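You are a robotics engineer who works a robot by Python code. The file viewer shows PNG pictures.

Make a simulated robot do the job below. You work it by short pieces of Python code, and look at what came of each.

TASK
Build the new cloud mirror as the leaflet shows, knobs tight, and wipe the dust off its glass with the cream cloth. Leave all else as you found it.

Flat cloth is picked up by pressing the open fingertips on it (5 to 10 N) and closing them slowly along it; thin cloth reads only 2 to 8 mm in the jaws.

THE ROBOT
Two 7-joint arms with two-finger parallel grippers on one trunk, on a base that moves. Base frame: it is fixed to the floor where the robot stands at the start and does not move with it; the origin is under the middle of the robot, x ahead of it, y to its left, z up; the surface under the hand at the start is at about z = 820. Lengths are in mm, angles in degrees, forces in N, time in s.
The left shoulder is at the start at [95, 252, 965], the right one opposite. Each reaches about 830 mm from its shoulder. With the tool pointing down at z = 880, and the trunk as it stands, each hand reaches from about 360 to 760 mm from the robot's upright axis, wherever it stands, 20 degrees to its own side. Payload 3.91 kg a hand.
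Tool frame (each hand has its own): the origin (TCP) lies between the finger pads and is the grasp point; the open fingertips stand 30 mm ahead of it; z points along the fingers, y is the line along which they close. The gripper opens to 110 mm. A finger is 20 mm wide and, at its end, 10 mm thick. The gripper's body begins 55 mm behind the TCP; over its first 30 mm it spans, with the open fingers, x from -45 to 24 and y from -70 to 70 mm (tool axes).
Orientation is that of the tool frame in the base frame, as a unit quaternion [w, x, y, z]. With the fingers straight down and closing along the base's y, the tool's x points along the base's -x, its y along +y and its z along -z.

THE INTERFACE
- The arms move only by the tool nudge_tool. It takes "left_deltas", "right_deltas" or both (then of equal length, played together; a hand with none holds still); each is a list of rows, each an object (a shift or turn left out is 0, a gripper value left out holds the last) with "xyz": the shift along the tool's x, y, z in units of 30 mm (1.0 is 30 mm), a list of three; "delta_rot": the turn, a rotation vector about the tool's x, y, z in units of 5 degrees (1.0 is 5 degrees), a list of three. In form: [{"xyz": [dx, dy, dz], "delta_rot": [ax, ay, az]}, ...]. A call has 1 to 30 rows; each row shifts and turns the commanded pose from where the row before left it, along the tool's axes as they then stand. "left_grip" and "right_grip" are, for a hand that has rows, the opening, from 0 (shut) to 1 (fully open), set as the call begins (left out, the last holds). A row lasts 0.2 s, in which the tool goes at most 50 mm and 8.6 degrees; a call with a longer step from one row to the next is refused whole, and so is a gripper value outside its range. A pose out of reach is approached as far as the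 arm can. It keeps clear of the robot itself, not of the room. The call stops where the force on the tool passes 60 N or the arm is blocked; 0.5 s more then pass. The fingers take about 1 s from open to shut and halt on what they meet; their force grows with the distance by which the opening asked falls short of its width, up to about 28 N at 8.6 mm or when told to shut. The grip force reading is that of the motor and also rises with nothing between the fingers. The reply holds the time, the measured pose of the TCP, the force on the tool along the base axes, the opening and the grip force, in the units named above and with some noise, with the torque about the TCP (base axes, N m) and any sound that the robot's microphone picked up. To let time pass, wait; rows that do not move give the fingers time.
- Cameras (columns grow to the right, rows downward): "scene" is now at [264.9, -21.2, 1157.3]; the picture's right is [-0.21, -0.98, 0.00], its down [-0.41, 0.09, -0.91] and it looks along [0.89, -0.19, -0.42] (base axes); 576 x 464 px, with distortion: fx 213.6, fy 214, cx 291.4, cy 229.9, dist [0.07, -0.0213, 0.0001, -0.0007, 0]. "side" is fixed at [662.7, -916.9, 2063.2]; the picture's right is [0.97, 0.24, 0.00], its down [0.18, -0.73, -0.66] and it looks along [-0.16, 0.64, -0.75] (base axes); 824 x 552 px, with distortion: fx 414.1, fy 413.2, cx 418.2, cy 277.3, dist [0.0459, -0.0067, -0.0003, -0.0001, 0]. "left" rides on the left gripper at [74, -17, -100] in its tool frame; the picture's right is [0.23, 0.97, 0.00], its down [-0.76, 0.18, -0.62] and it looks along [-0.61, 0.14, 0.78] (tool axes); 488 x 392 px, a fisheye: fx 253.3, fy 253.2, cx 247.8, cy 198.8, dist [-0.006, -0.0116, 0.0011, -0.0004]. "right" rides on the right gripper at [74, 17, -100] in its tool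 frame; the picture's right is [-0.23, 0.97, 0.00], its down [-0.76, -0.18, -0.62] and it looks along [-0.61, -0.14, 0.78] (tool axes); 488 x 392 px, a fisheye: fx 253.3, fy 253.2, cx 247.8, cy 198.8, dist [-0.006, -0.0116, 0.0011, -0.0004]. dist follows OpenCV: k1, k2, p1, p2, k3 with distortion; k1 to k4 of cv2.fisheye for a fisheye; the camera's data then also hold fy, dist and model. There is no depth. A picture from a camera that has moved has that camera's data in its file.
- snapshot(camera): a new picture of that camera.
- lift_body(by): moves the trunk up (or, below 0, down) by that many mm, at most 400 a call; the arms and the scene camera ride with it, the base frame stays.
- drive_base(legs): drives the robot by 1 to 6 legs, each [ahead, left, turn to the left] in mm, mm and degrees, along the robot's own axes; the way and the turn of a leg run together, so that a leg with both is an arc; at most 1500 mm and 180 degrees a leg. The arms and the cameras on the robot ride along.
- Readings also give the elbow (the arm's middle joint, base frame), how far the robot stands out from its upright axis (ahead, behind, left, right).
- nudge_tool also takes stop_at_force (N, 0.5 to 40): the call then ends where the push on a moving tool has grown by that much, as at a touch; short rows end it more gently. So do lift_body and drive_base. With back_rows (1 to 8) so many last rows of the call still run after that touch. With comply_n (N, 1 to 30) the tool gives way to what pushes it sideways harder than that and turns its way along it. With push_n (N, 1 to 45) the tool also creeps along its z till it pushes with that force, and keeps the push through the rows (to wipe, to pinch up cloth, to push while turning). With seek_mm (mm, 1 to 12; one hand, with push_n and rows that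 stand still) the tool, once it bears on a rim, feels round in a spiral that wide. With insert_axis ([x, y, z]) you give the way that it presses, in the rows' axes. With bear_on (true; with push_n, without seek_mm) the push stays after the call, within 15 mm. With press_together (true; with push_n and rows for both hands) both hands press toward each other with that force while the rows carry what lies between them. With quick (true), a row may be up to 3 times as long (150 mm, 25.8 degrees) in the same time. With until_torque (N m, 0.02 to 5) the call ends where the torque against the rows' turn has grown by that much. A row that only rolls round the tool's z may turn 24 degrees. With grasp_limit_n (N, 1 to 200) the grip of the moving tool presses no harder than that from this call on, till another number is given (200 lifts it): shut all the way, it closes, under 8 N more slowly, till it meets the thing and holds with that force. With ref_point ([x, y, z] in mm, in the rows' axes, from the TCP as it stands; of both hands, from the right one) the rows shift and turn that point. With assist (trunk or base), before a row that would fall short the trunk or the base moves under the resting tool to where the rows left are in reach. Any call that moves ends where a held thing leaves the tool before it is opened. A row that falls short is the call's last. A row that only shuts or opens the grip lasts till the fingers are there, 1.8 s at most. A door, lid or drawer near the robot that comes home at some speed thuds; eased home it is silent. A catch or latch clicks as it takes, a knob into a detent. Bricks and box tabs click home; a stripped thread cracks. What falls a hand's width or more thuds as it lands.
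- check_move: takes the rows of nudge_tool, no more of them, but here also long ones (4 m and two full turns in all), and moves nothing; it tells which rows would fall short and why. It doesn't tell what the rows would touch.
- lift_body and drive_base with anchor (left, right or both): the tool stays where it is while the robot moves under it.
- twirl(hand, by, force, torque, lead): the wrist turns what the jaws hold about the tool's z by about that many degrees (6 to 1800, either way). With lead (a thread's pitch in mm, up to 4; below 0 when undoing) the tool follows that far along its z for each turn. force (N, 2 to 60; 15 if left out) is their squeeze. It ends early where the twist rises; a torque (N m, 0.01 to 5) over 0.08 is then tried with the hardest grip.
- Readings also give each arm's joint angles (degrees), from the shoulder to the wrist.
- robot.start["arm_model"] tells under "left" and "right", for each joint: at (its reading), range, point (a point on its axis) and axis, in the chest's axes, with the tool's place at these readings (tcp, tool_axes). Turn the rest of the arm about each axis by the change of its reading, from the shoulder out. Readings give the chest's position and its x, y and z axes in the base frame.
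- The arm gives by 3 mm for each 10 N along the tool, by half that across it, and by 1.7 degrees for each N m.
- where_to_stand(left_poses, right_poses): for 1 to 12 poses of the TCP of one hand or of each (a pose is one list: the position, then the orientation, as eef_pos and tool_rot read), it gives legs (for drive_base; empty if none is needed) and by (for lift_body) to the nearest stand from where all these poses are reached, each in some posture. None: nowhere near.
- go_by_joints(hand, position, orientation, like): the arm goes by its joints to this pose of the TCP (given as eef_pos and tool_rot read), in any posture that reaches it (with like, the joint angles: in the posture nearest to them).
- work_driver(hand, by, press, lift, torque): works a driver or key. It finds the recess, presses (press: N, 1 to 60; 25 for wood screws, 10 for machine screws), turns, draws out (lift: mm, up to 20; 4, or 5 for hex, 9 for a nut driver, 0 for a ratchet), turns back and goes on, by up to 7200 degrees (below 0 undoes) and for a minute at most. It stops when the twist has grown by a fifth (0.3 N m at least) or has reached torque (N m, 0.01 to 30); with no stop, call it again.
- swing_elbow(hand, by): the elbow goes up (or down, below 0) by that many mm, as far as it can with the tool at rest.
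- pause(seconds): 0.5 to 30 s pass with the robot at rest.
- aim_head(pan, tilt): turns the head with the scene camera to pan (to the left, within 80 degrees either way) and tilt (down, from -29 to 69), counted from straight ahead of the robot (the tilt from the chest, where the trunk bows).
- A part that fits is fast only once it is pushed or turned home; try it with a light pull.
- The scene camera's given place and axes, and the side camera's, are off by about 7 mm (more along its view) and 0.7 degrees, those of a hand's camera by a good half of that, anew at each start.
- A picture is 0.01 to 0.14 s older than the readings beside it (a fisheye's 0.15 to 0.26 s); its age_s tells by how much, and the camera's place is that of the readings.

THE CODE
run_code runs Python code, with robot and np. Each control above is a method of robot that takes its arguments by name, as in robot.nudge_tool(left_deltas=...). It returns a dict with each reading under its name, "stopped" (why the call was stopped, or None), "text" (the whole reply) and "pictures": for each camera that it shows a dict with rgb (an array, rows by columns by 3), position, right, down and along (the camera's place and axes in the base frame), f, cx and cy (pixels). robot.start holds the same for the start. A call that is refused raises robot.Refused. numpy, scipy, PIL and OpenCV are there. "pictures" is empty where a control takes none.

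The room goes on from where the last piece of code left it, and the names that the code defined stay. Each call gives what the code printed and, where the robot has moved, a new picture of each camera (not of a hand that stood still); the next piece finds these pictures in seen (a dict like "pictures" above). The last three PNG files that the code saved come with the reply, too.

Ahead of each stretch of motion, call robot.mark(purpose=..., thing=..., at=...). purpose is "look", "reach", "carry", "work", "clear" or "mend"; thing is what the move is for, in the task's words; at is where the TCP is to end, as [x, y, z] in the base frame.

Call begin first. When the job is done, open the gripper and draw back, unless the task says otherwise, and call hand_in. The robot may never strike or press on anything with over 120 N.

Request:
begin()

```text
The code runs in /workdir/runs/start0.
time: 0.0
left_eef_pos: [457.7, 81.5, 1127.9]
left_tool_rot: [0.0, 0.0, 1.0, 0.0]
left_force: [-0.3, 0.1, -0.9]
left_torque: [-0.02, -0.01, -0.02]
left_opening: 109.8
left_grasp_force: 0.0
left_joint angles: [166.2, 18.5, -81.3, 78.5, -55.1, 115.2, -109.0]
left_elbow: [345.3, 330.1, 1172.4]
right_eef_pos: [504.2, -278.0, 1130.4]
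right_tool_rot: [0.0, 0.001, 1.0, 0.0]
right_force: [0.9, -0.5, 0.1]
right_torque: [0.03, 0.01, 0.02]
right_opening: 109.9
right_grasp_force: 0.1
right_joint angles: [9.4, 146.7, 53.2, 76.0, 135.9, -106.2, 32.5]
right_elbow: [248.3, -414.1, 1214.5]
trunk travel left (down, up): [-224.0, 290.0]
robot x, y, heading: [-0.3, -1.4, 0.1]
stands out: [555.0, 323.0, 401.0, 495.0]
chest position: [79.3, 0.8, 977.1]
chest axes: [[0.7922, 0.0, -0.6102], [0.0, 1.0, 0.0], [0.6102, 0.0, 0.7922]]
head pan, tilt: [-12.3, 24.8]
at 0 s; pictures: scene, right, left, side
```

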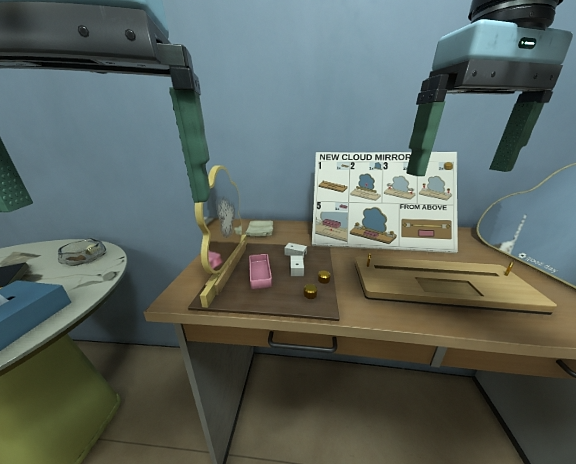

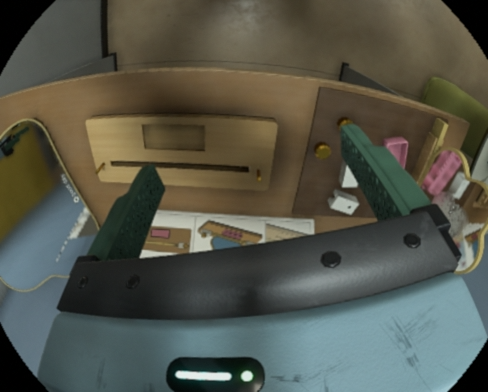

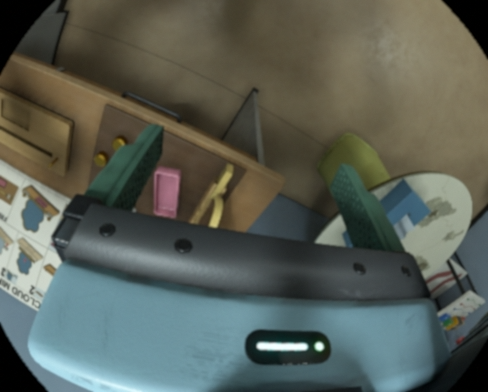

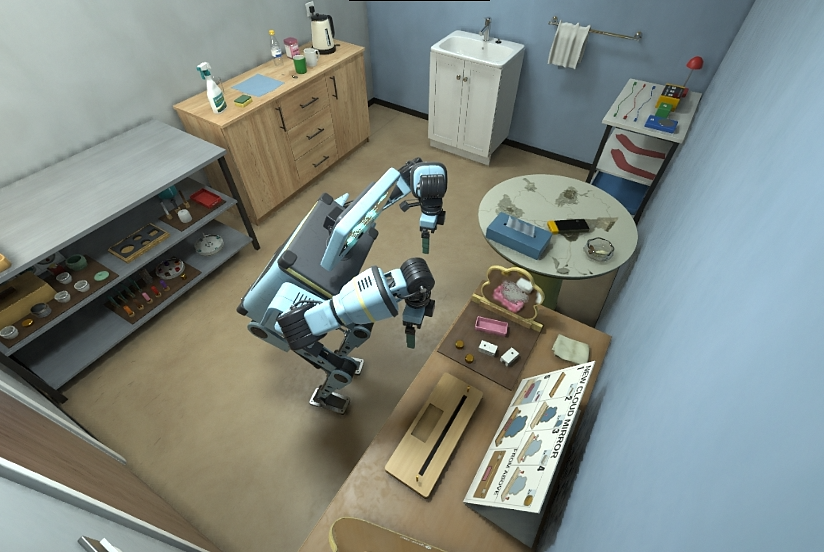

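```python
from PIL import Image
import cv2, os
print(os.getcwd())
print(robot.start.keys())
P=robot.start['pictures']
for k,v in P.items():
    print(k,{a:(b if a!='rgb' else b.shape) for a,b in v.items()})
def crop(pic,box,s,name):
    im=Image.fromarray(pic['rgb'] if isinstance(pic,dict) else pic).crop(box)
    im=im.resize((int(im.width*s),int(im.height*s)),Image.LANCZOS); im.save(name); return name
crop(P['scene'],(300,140,470,260),7,'leaf.png')
crop(P['scene'],(170,150,360,330),6,'parts.png')
crop(P['side'],(370,250,620,550),4,'side.png')
print(robot.start['arm_model'])
```

```text
/workdir/runs/start0
dict_keys(['stopped', 'text', 'time', 'left_eef_pos', 'left_tool_rot', 'left_force', 'left_torque', 'left_opening', 'left_grasp_force', 'left_joint angles', 'left_elbow', 'right_eef_pos', 'right_tool_rot', 'right_force', 'right_torque', 'right_opening', 'right_grasp_force', 'right_joint angles', 'right_elbow', 'trunk travel left (down, up)', 'robot x, y, heading', 'stands out', 'chest position', 'chest axes', 'head pan, tilt', 'pictures', 'arm_model'])
scene {'position': array([ 264.9,  -21.2, 1157.3]), 'right': array([-0.2123, -0.9772,  0.    ]), 'down': array([-0.4104,  0.0891, -0.9075]), 'along': array([ 0.8869, -0.1926, -0.42  ]), 'f': 213.6, 'cx': 291.4, 'cy': 229.9, 'fy': 214.0, 'dist': array([ 0.07  , -0.0213,  0.0001, -0.0007,  0.    ]), 'model': 'radial', 'age_s': 0.084, 'rgb': (464, 576, 3)}
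right {'position': array([ 429.3, -257.1, 1231.1]), 'right': array([ 0.2267,  0.974 , -0.001 ]), 'down': array([ 0.7608, -0.1764,  0.6245]), 'along': array([ 0.608 , -0.1423, -0.781 ]), 'f': 253.3, 'cx': 247.8, 'cy': 198.8, 'fy': 253.2, 'dist': array([-0.006 , -0.0116,  0.0011, -0.0004]), 'model': 'fisheye', 'age_s': 0.233, 'rgb': (392, 488, 3)}
left {'position': array([ 384.7,   63.5, 1228.3]), 'right': array([-0.2279,  0.9737,  0.0013]), 'down': array([0.7612, 0.1772, 0.6238]), 'along': array([ 0.6071,  0.1431, -0.7817]), 'f': 253.3, 'cx': 247.8, 'cy': 198.8, 'fy': 253.2, 'dist': array([-0.006 , -0.0116,  0.0011, -0.0004]), 'model': 'fisheye', 'age_s': 0.261, 'rgb': (392, 488, 3)}
side {'position': array([ 662.7, -916.9, 2063.2]), 'right': array([0.9708, 0.24  , 0.    ]), 'down': array([ 0.1811, -0.7322, -0.6566]), 'along': array([-0.1576,  0.6374, -0.7543]), 'f': 414.1, 'cx': 418.2, 'cy': 277.3, 'fy': 413.2, 'dist': array([ 0.0459, -0.0067, -0.0003, -0.0001,  0.    ]), 'model': 'radial', 'age_s': 0.068, 'rgb': (552, 824, 3)}
{'left': {'at': [166.25, 18.47, -81.29, 78.53, -55.08, 115.16, -108.96], 'range': [[-66.0, 170.0], [-23.0, 147.0], [-147.0, 147.0], [2.0, 144.0], [-164.0, 164.0], [-115.0, 115.0], [-172.0, 172.0]], 'point': [[20.0, 182.0, 0.0], [20.0, 252.0, 0.0], [42.5, 283.6, 92.0], [92.9, 329.3, 316.8], [97.3, 260.1, 392.6], [91.8, 81.3, 500.6], [125.4, 81.3, 457.0]], 'axis': [[0.0, -1.0, 0.0], [-0.9713, 0.0, 0.2378], [-0.2255, -0.3168, -0.9213], [0.9715, -0.1437, -0.1884], [0.0264, 0.8558, -0.5166], [0.7492, 0.3252, 0.577], [-0.6102, 0.0002, 0.7922]], 'slides': [False, False, False, False, False, False, False], 'tcp': [207.8, 81.3, 350.0], 'tool_axes': [[-0.7922, -0.0002, -0.6102], [-0.0001, 1.0, -0.0003], [0.6102, -0.0002, -0.7922]]}, 'right': {'at': [9.4, 146.68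, 53.18, 76.0, 135.85, -106.2, 32.52], 'range': [[-66.0, 170.0], [-23.0, 147.0], [-147.0, 147.0], [2.0, 144.0], [-164.0, 164.0], [-115.0, 115.0], [-172.0, 172.0]], 'point': [[20.0, -182.0, 0.0], [20.0, -252.0, 0.0], [6.4, -306.8, 82.3], [-9.8, -414.8, 290.3], [28.7, -384.9, 380.8], [127.1, -277.1, 530.2], [160.7, -277.1, 486.7]], 'axis': [[0.0, -1.0, 0.0], [-0.9866, 0.0, -0.1634], [-0.1365, -0.5494, 0.8244], [-0.8435, 0.5008, 0.1941], [0.471, 0.516, 0.7154], [0.4255, -0.8434, 0.3282], [0.6107, -0.0001, -0.7919]], 'slides': [False, False, False, False, False, False, False], 'tcp': [243.1, -277.1, 379.8], 'tool_axes': [[-0.7919, 0.0003, -0.6107], [0.0003, 1.0, 0.0001], [0.6107, -0.0001, -0.7919]]}}
at 0 s; pictures: leaf.png, parts.png, side.png
```

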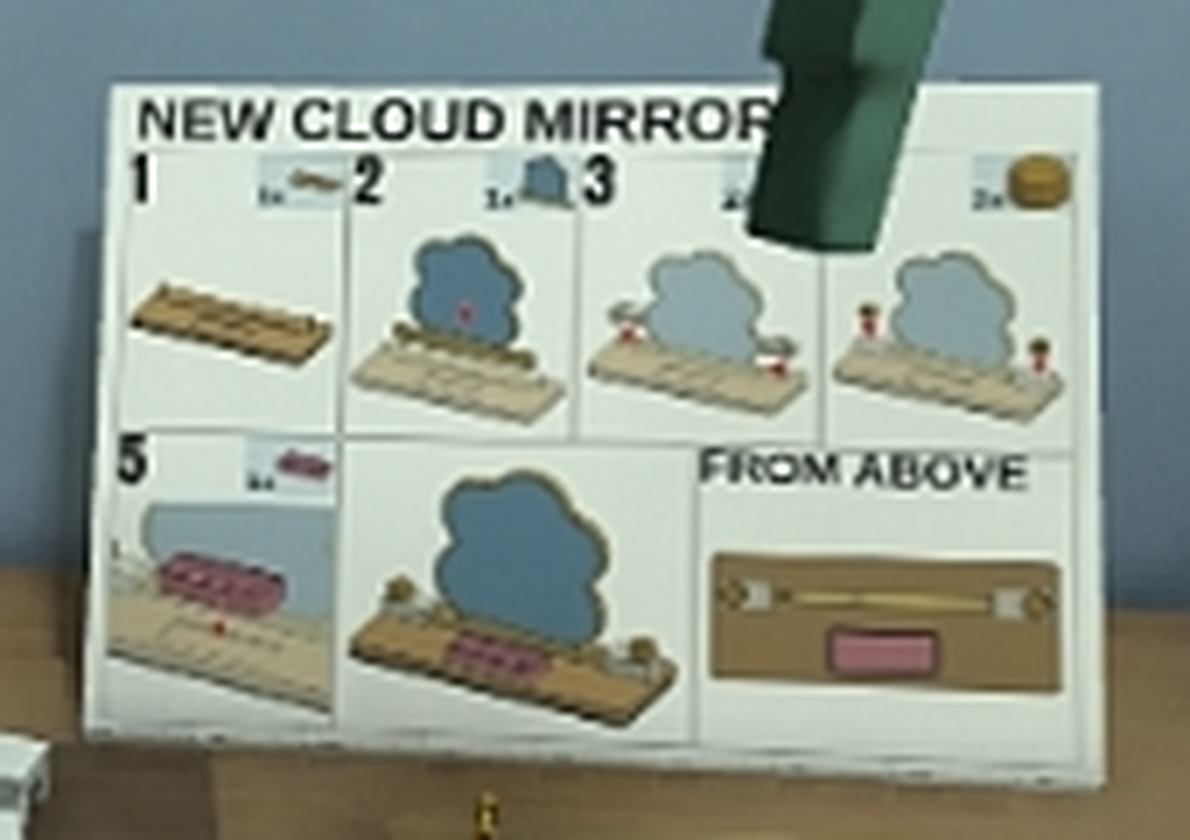

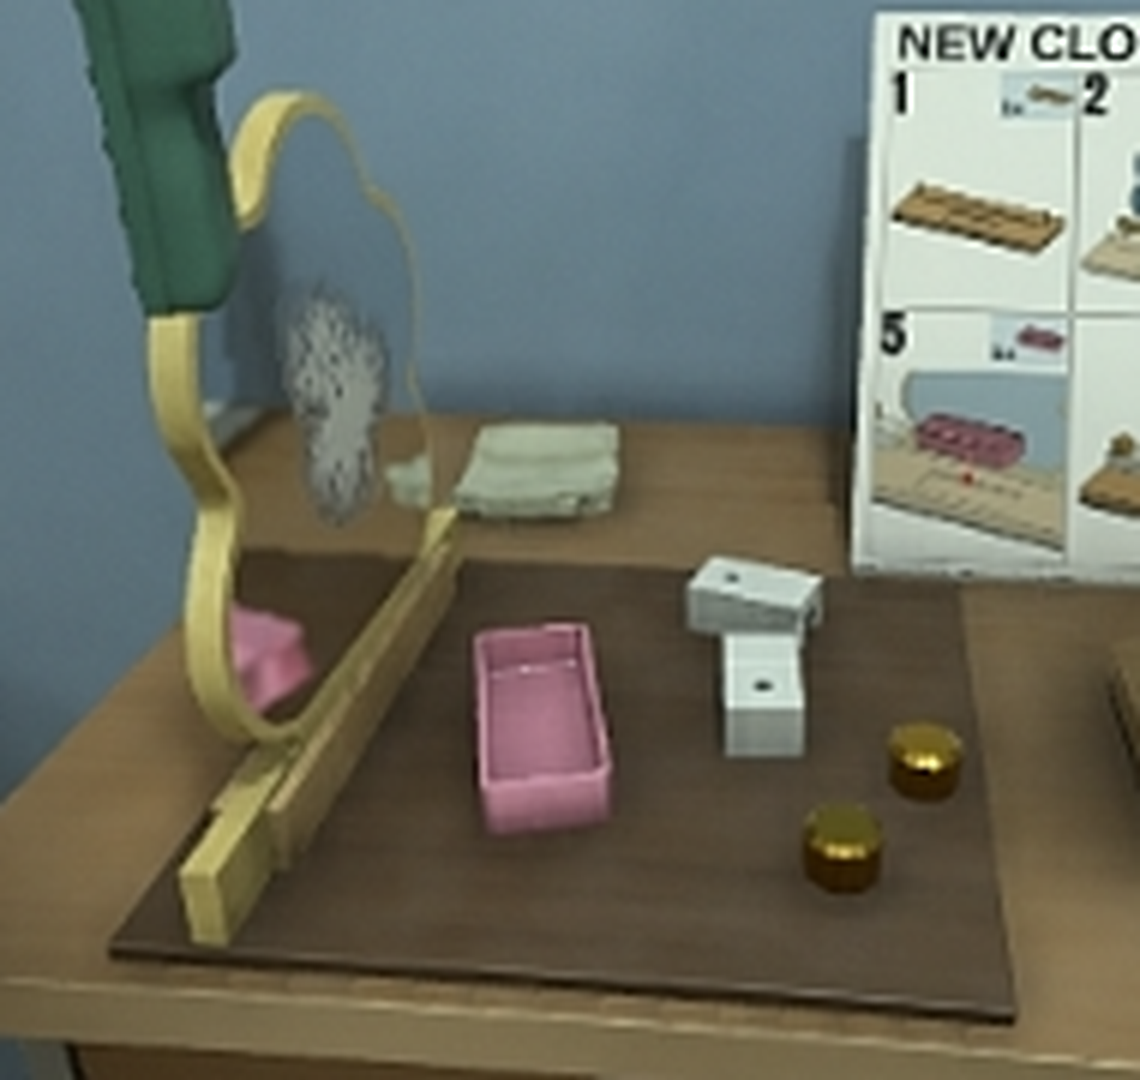

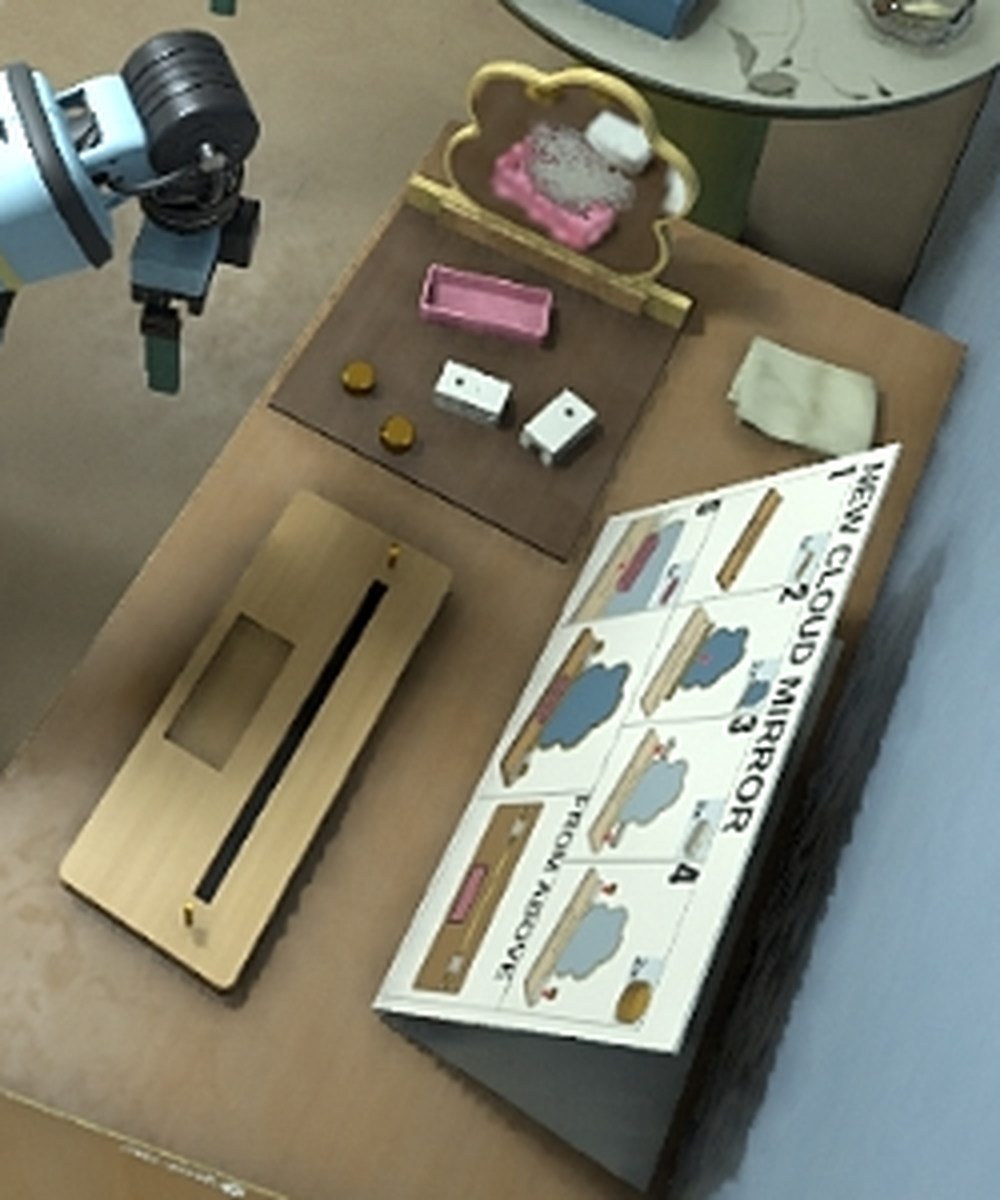

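```python
from scipy.spatial.transform import Rotation as Rot
from scipy.optimize import least_squares
from PIL import ImageDraw
np.set_printoptions(precision=2,suppress=True,linewidth=160)
def K_(c): return np.array([[c['f'],0,c['cx']],[0,c['fy'],c['cy']],[0,0,1.]])
def Rc(c):
    R=np.array([c['right'],c['down'],c['along']],float)
    u,s,vt=np.linalg.svd(R); return u@vt
def ray(c,uv):
    uv=np.array(uv,float).reshape(-1,1,2)
    if c['model']=='fisheye': n=cv2.fisheye.undistortPoints(uv,K_(c),np.array(c['dist'],float))
    else: n=cv2.undistortPointsIter(uv,K_(c),np.array(c['dist'],float),None,None,(3,50,1e-9))
    n=n.reshape(-1,2); d=np.c_[n,np.ones(len(n))]@Rc(c)
    return d/np.linalg.norm(d,axis=1)[:,None]
def proj(c,X):
    X=np.array(X,float).reshape(-1,3); Xc=(X-c['position'])@Rc(c).T
    if c['model']=='fisheye':
        r=np.hypot(Xc[:,0],Xc[:,1]); th=np.arctan2(r,Xc[:,2]); k=c['dist']
        td=th*(1+k[0]*th**2+k[1]*th**4+k[2]*th**6+k[3]*th**8); s=td/np.maximum(r,1e-9)
        return np.c_[c['f']*Xc[:,0]*s+c['cx'],c['fy']*Xc[:,1]*s+c['cy']]
    return cv2.projectPoints(Xc.reshape(-1,1,3),np.zeros(3),np.zeros(3),K_(c),np.array(c['dist'],float))[0].reshape(-1,2)
def onz(c,uv,z):
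    d=ray(c,uv); t=(z-c['position'][2])/d[:,2]
    return (c['position']+d*t[:,None]).squeeze()
def tri(obs):
    A=np.zeros((3,3));b=np.zeros(3)
    for c,uv in obs:
        d=ray(c,uv)[0]; M=np.eye(3)-np.outer(d,d); A+=M; b+=M@c['position']
    X=np.linalg.solve(A,b)
    return X,[ (proj(c,X)[0]-uv).round(1).tolist() for c,uv in obs]
def snap(cam,n=1):
    ps=[]
    for i in range(n):
        r=robot.snapshot(camera=cam); ps.append(r['pictures'][cam])
    c=dict(ps[-1]); c['rgb']=np.mean([p['rgb'].astype(float) for p in ps],0).round().astype(np.uint8)
    for k in ['position','right','down','along']: c[k]=np.mean([p[k] for p in ps],0)
    c['r']={k:v for k,v in r.items() if k!='pictures'}
    return c
def view(pic,box,s,name,pts=None,lines=None,grid=10,gamma=1):
    rgb=pic['rgb']
    if gamma!=1: rgb=(255*(rgb/255.)**gamma).astype(np.uint8)
    im=Image.fromarray(rgb).crop(box)
    im=im.resize((int(im.width*s),int(im.height*s)),Image.BICUBIC)
    d=ImageDraw.Draw(im)
    T=lambda p:((p[0]-box[0]+.5)*s,(p[1]-box[1]+.5)*s)
    if grid:
        for u in range((box[0]//grid+1)*grid,box[2],grid):
            x=T((u,0))[0]; d.line([(x,0),(x,8)],fill='yellow'); d.text((x+2,8),str(u),fill='yellow')
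            for v in range((box[1]//grid+1)*grid,box[3],grid):
                y=T((u,v))[1]; d.point([(x,y),(x+1,y),(x-1,y),(x,y+1),(x,y-1)],fill='cyan')
        for v in range((box[1]//grid+1)*grid,box[3],grid):
            y=T((0,v))[1]; d.line([(0,y),(8,y)],fill='yellow'); d.text((10,y-5),str(v),fill='yellow')
    if pts is not None:
        for p in proj(pic,pts):
            x,y=T(p); d.ellipse([x-2,y-2,x+2,y+2],outline='red')
    if lines is not None:
        for L in lines:
            L=np.array(L,float)
            LL=np.vstack([np.linspace(L[i],L[i+1],8) for i in range(len(L)-1)])
            d.line([T(p) for p in proj(pic,LL)],fill='red',width=1)
    im.save(name); return name
import time
t=time.time()
S0={k:snap(k,8) for k in ['scene','side','right','left']}
print(time.time()-t, S0['left']['r'])
view(S0['scene'],(300,140,470,260),7,'leaf.png',grid=0)
view(S0['scene'],(170,150,360,330),6,'parts.png')
view(S0['right'],(70,70,488,270),3.5,'r.png',grid=20)
```

```text
15.928079843521118 {'stopped': None, 'text': 'taken', 'taken': ''}
at 0 s; pictures: leaf.png, parts.png, r.png
```

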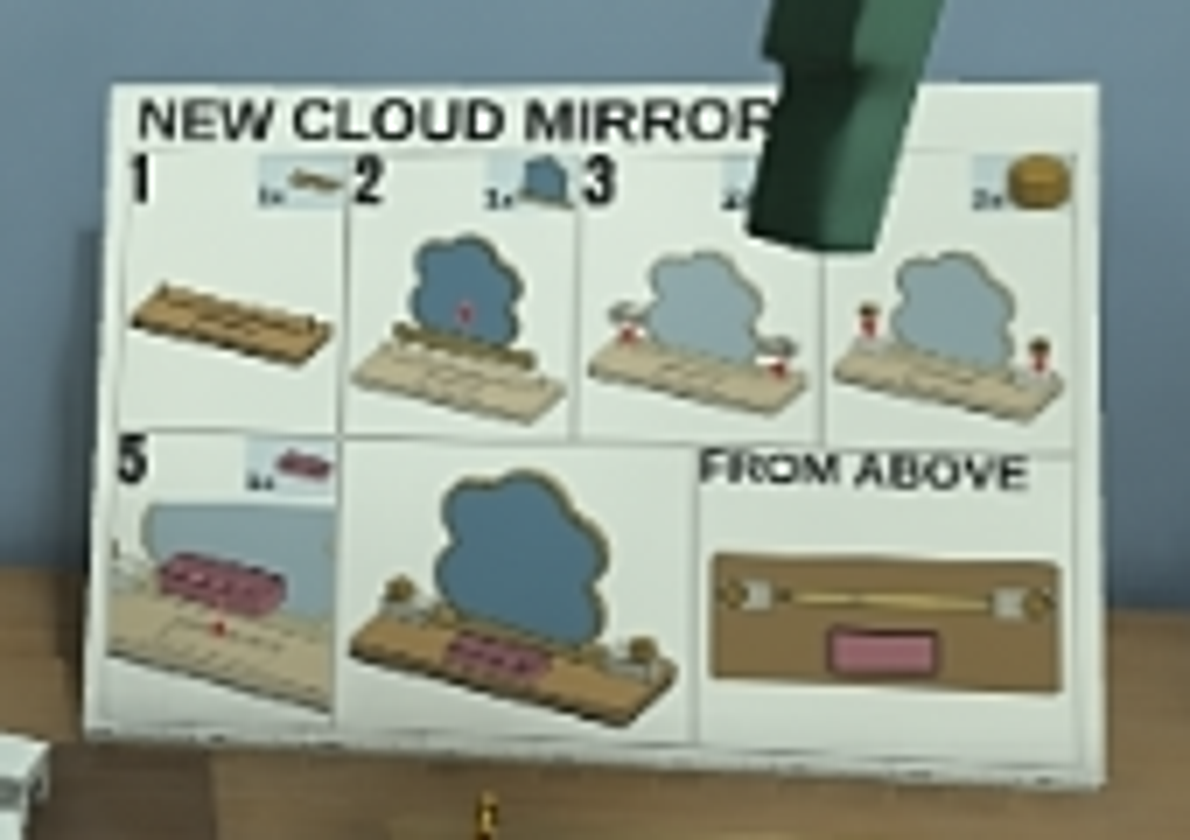

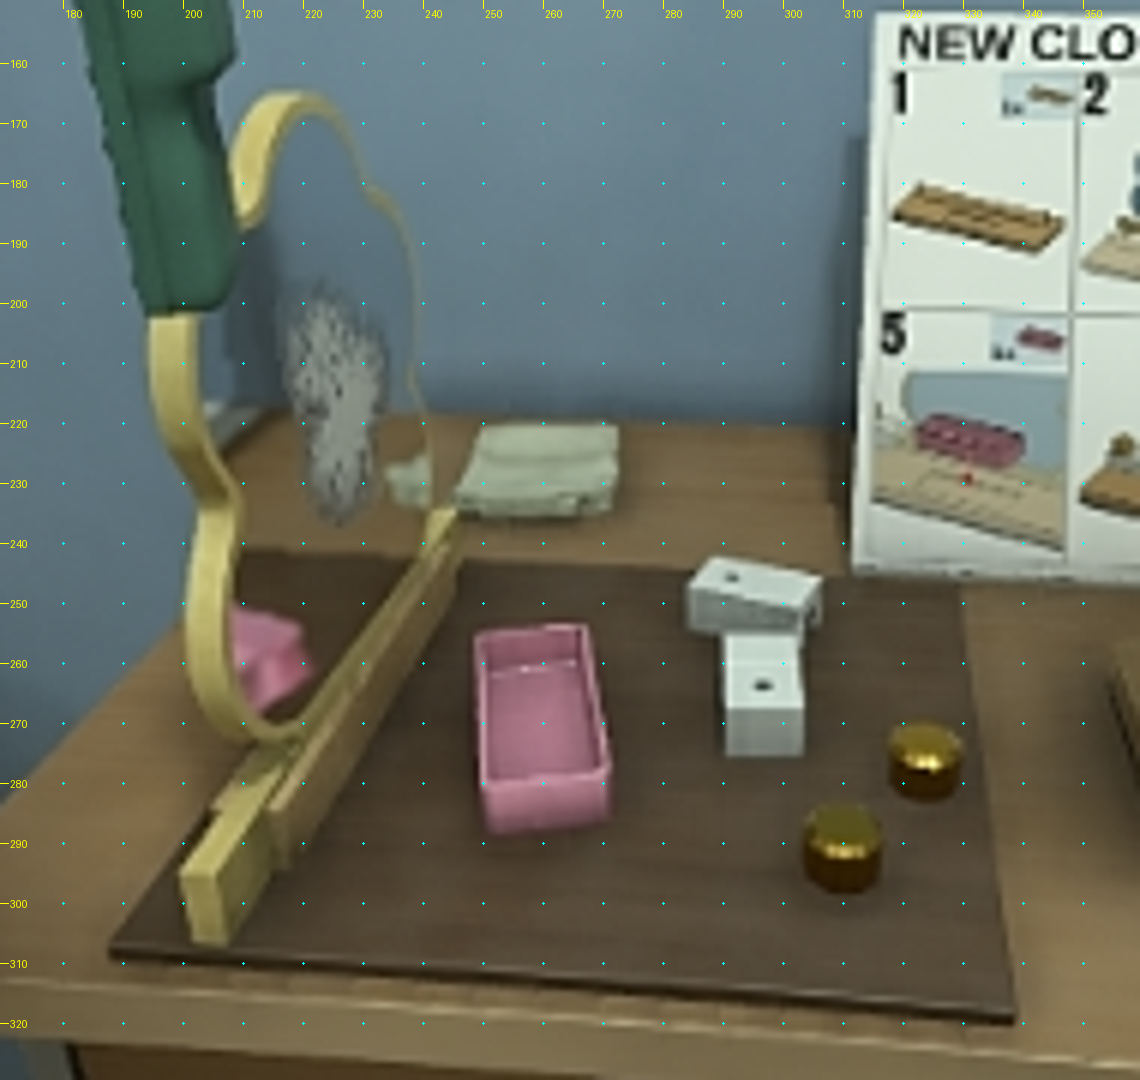

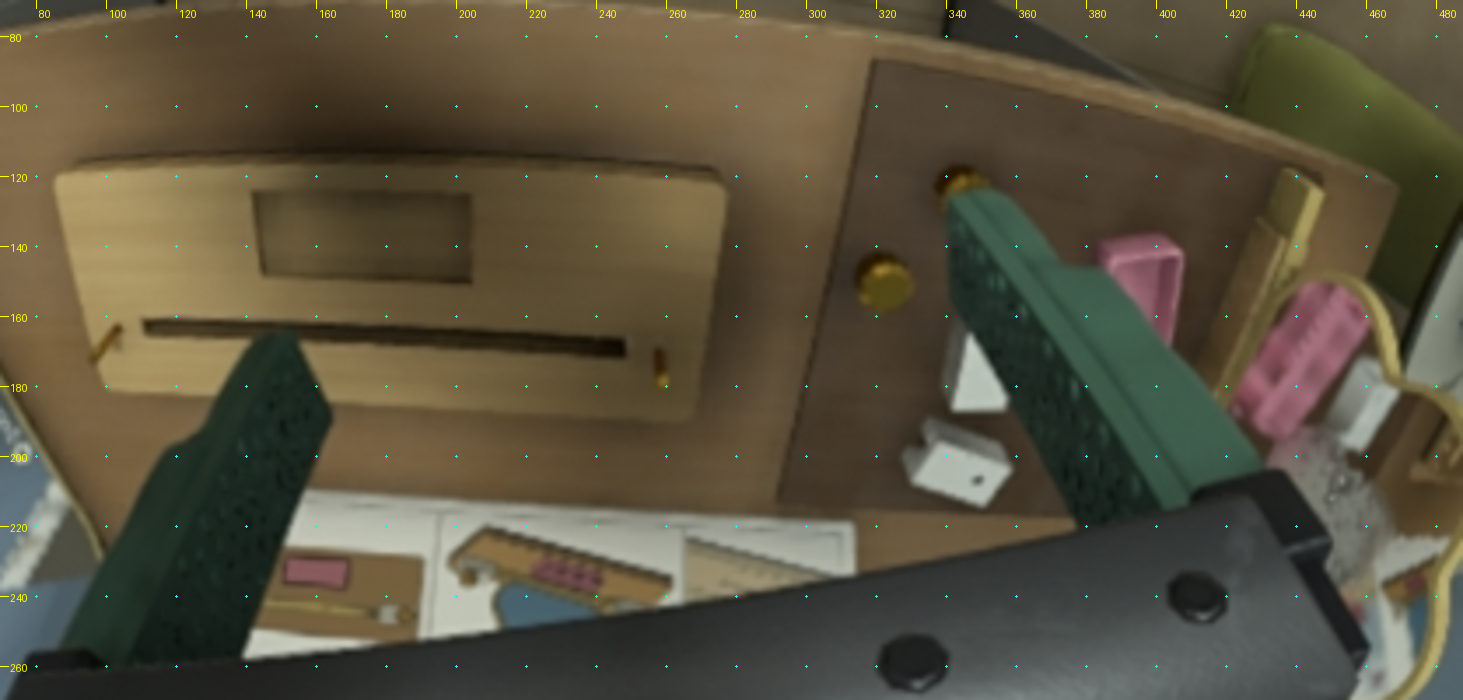

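```python
view(S0['scene'],(340,230,576,330),6,'a.png')
view(S0['side'],(425,255,605,400),7,'b.png')
view(S0['side'],(375,360,505,510),7,'c.png')
```

```text
at 0 s; pictures: a.png, b.png, c.png
```

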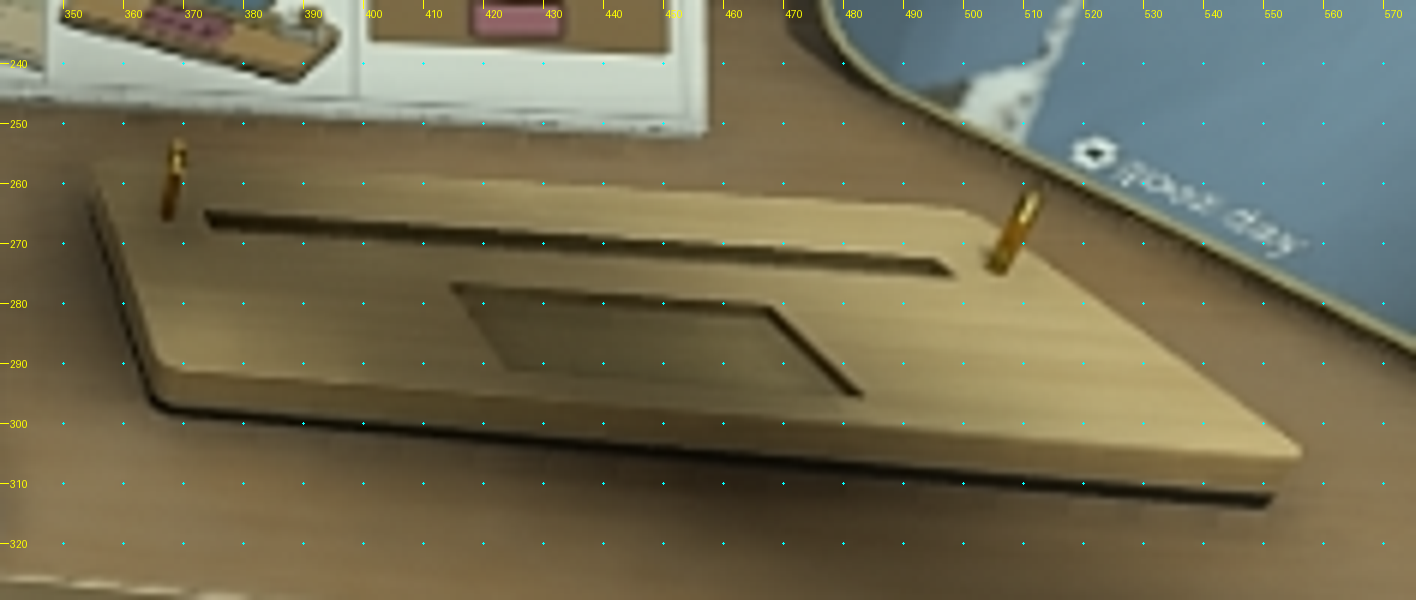

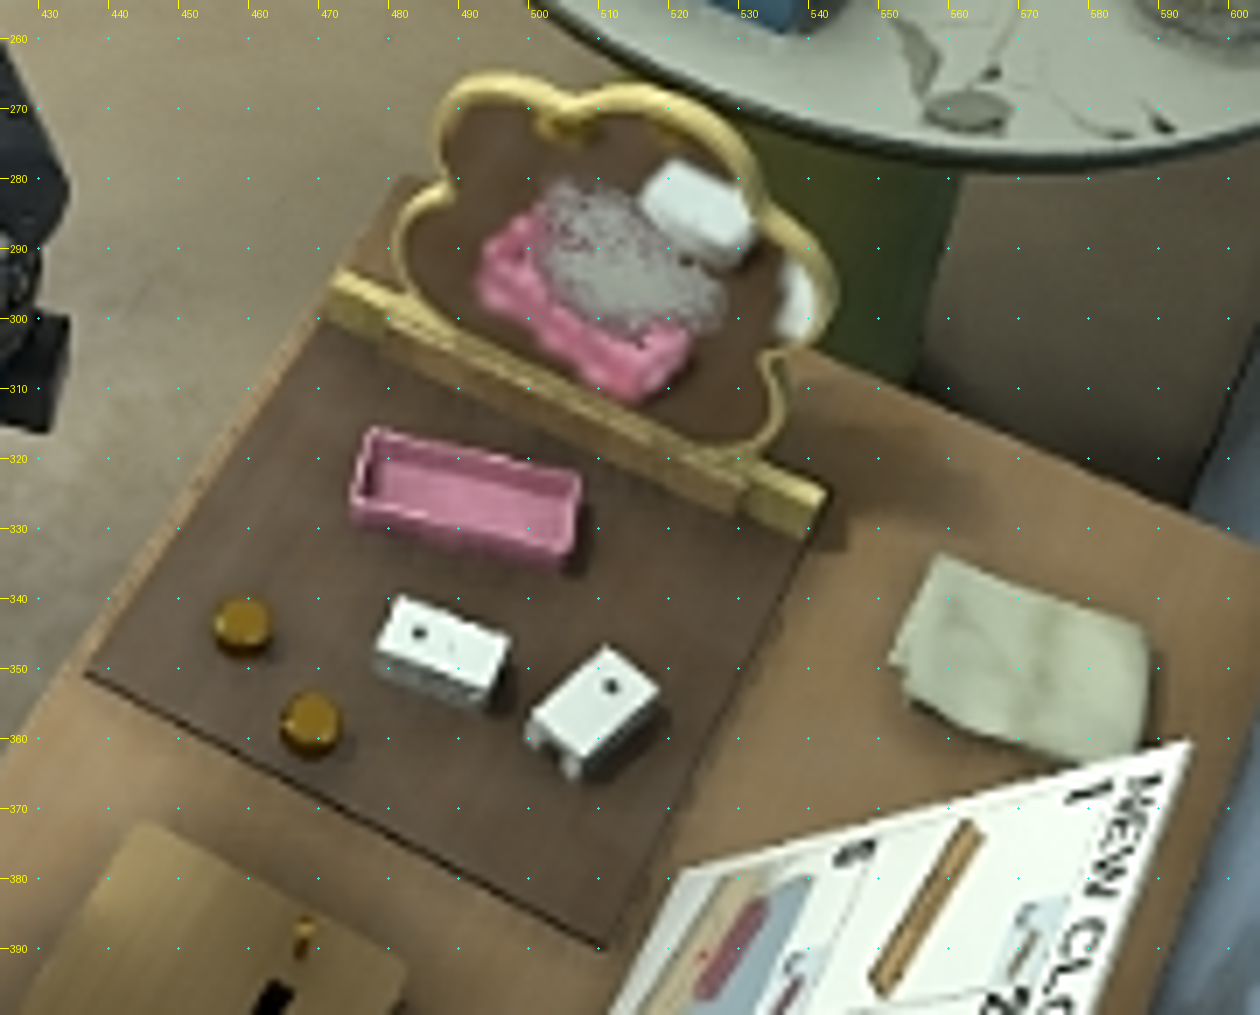

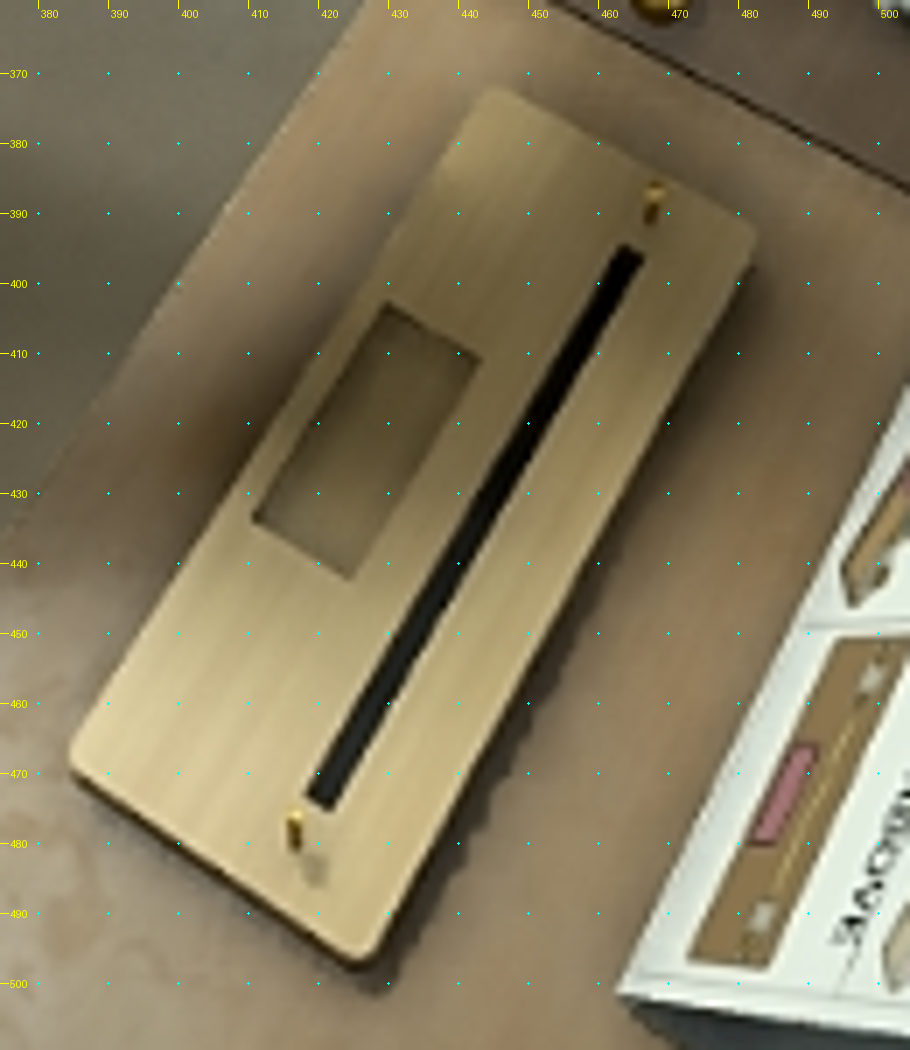

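```python
view(S0['left'],(0,70,300,250),5,'a.png')
view(S0['right'],(70,100,290,200),7,'b.png')
view(S0['right'],(280,70,488,290),6,'c.png')
```

```text
at 0 s; pictures: a.png, b.png, c.png
```

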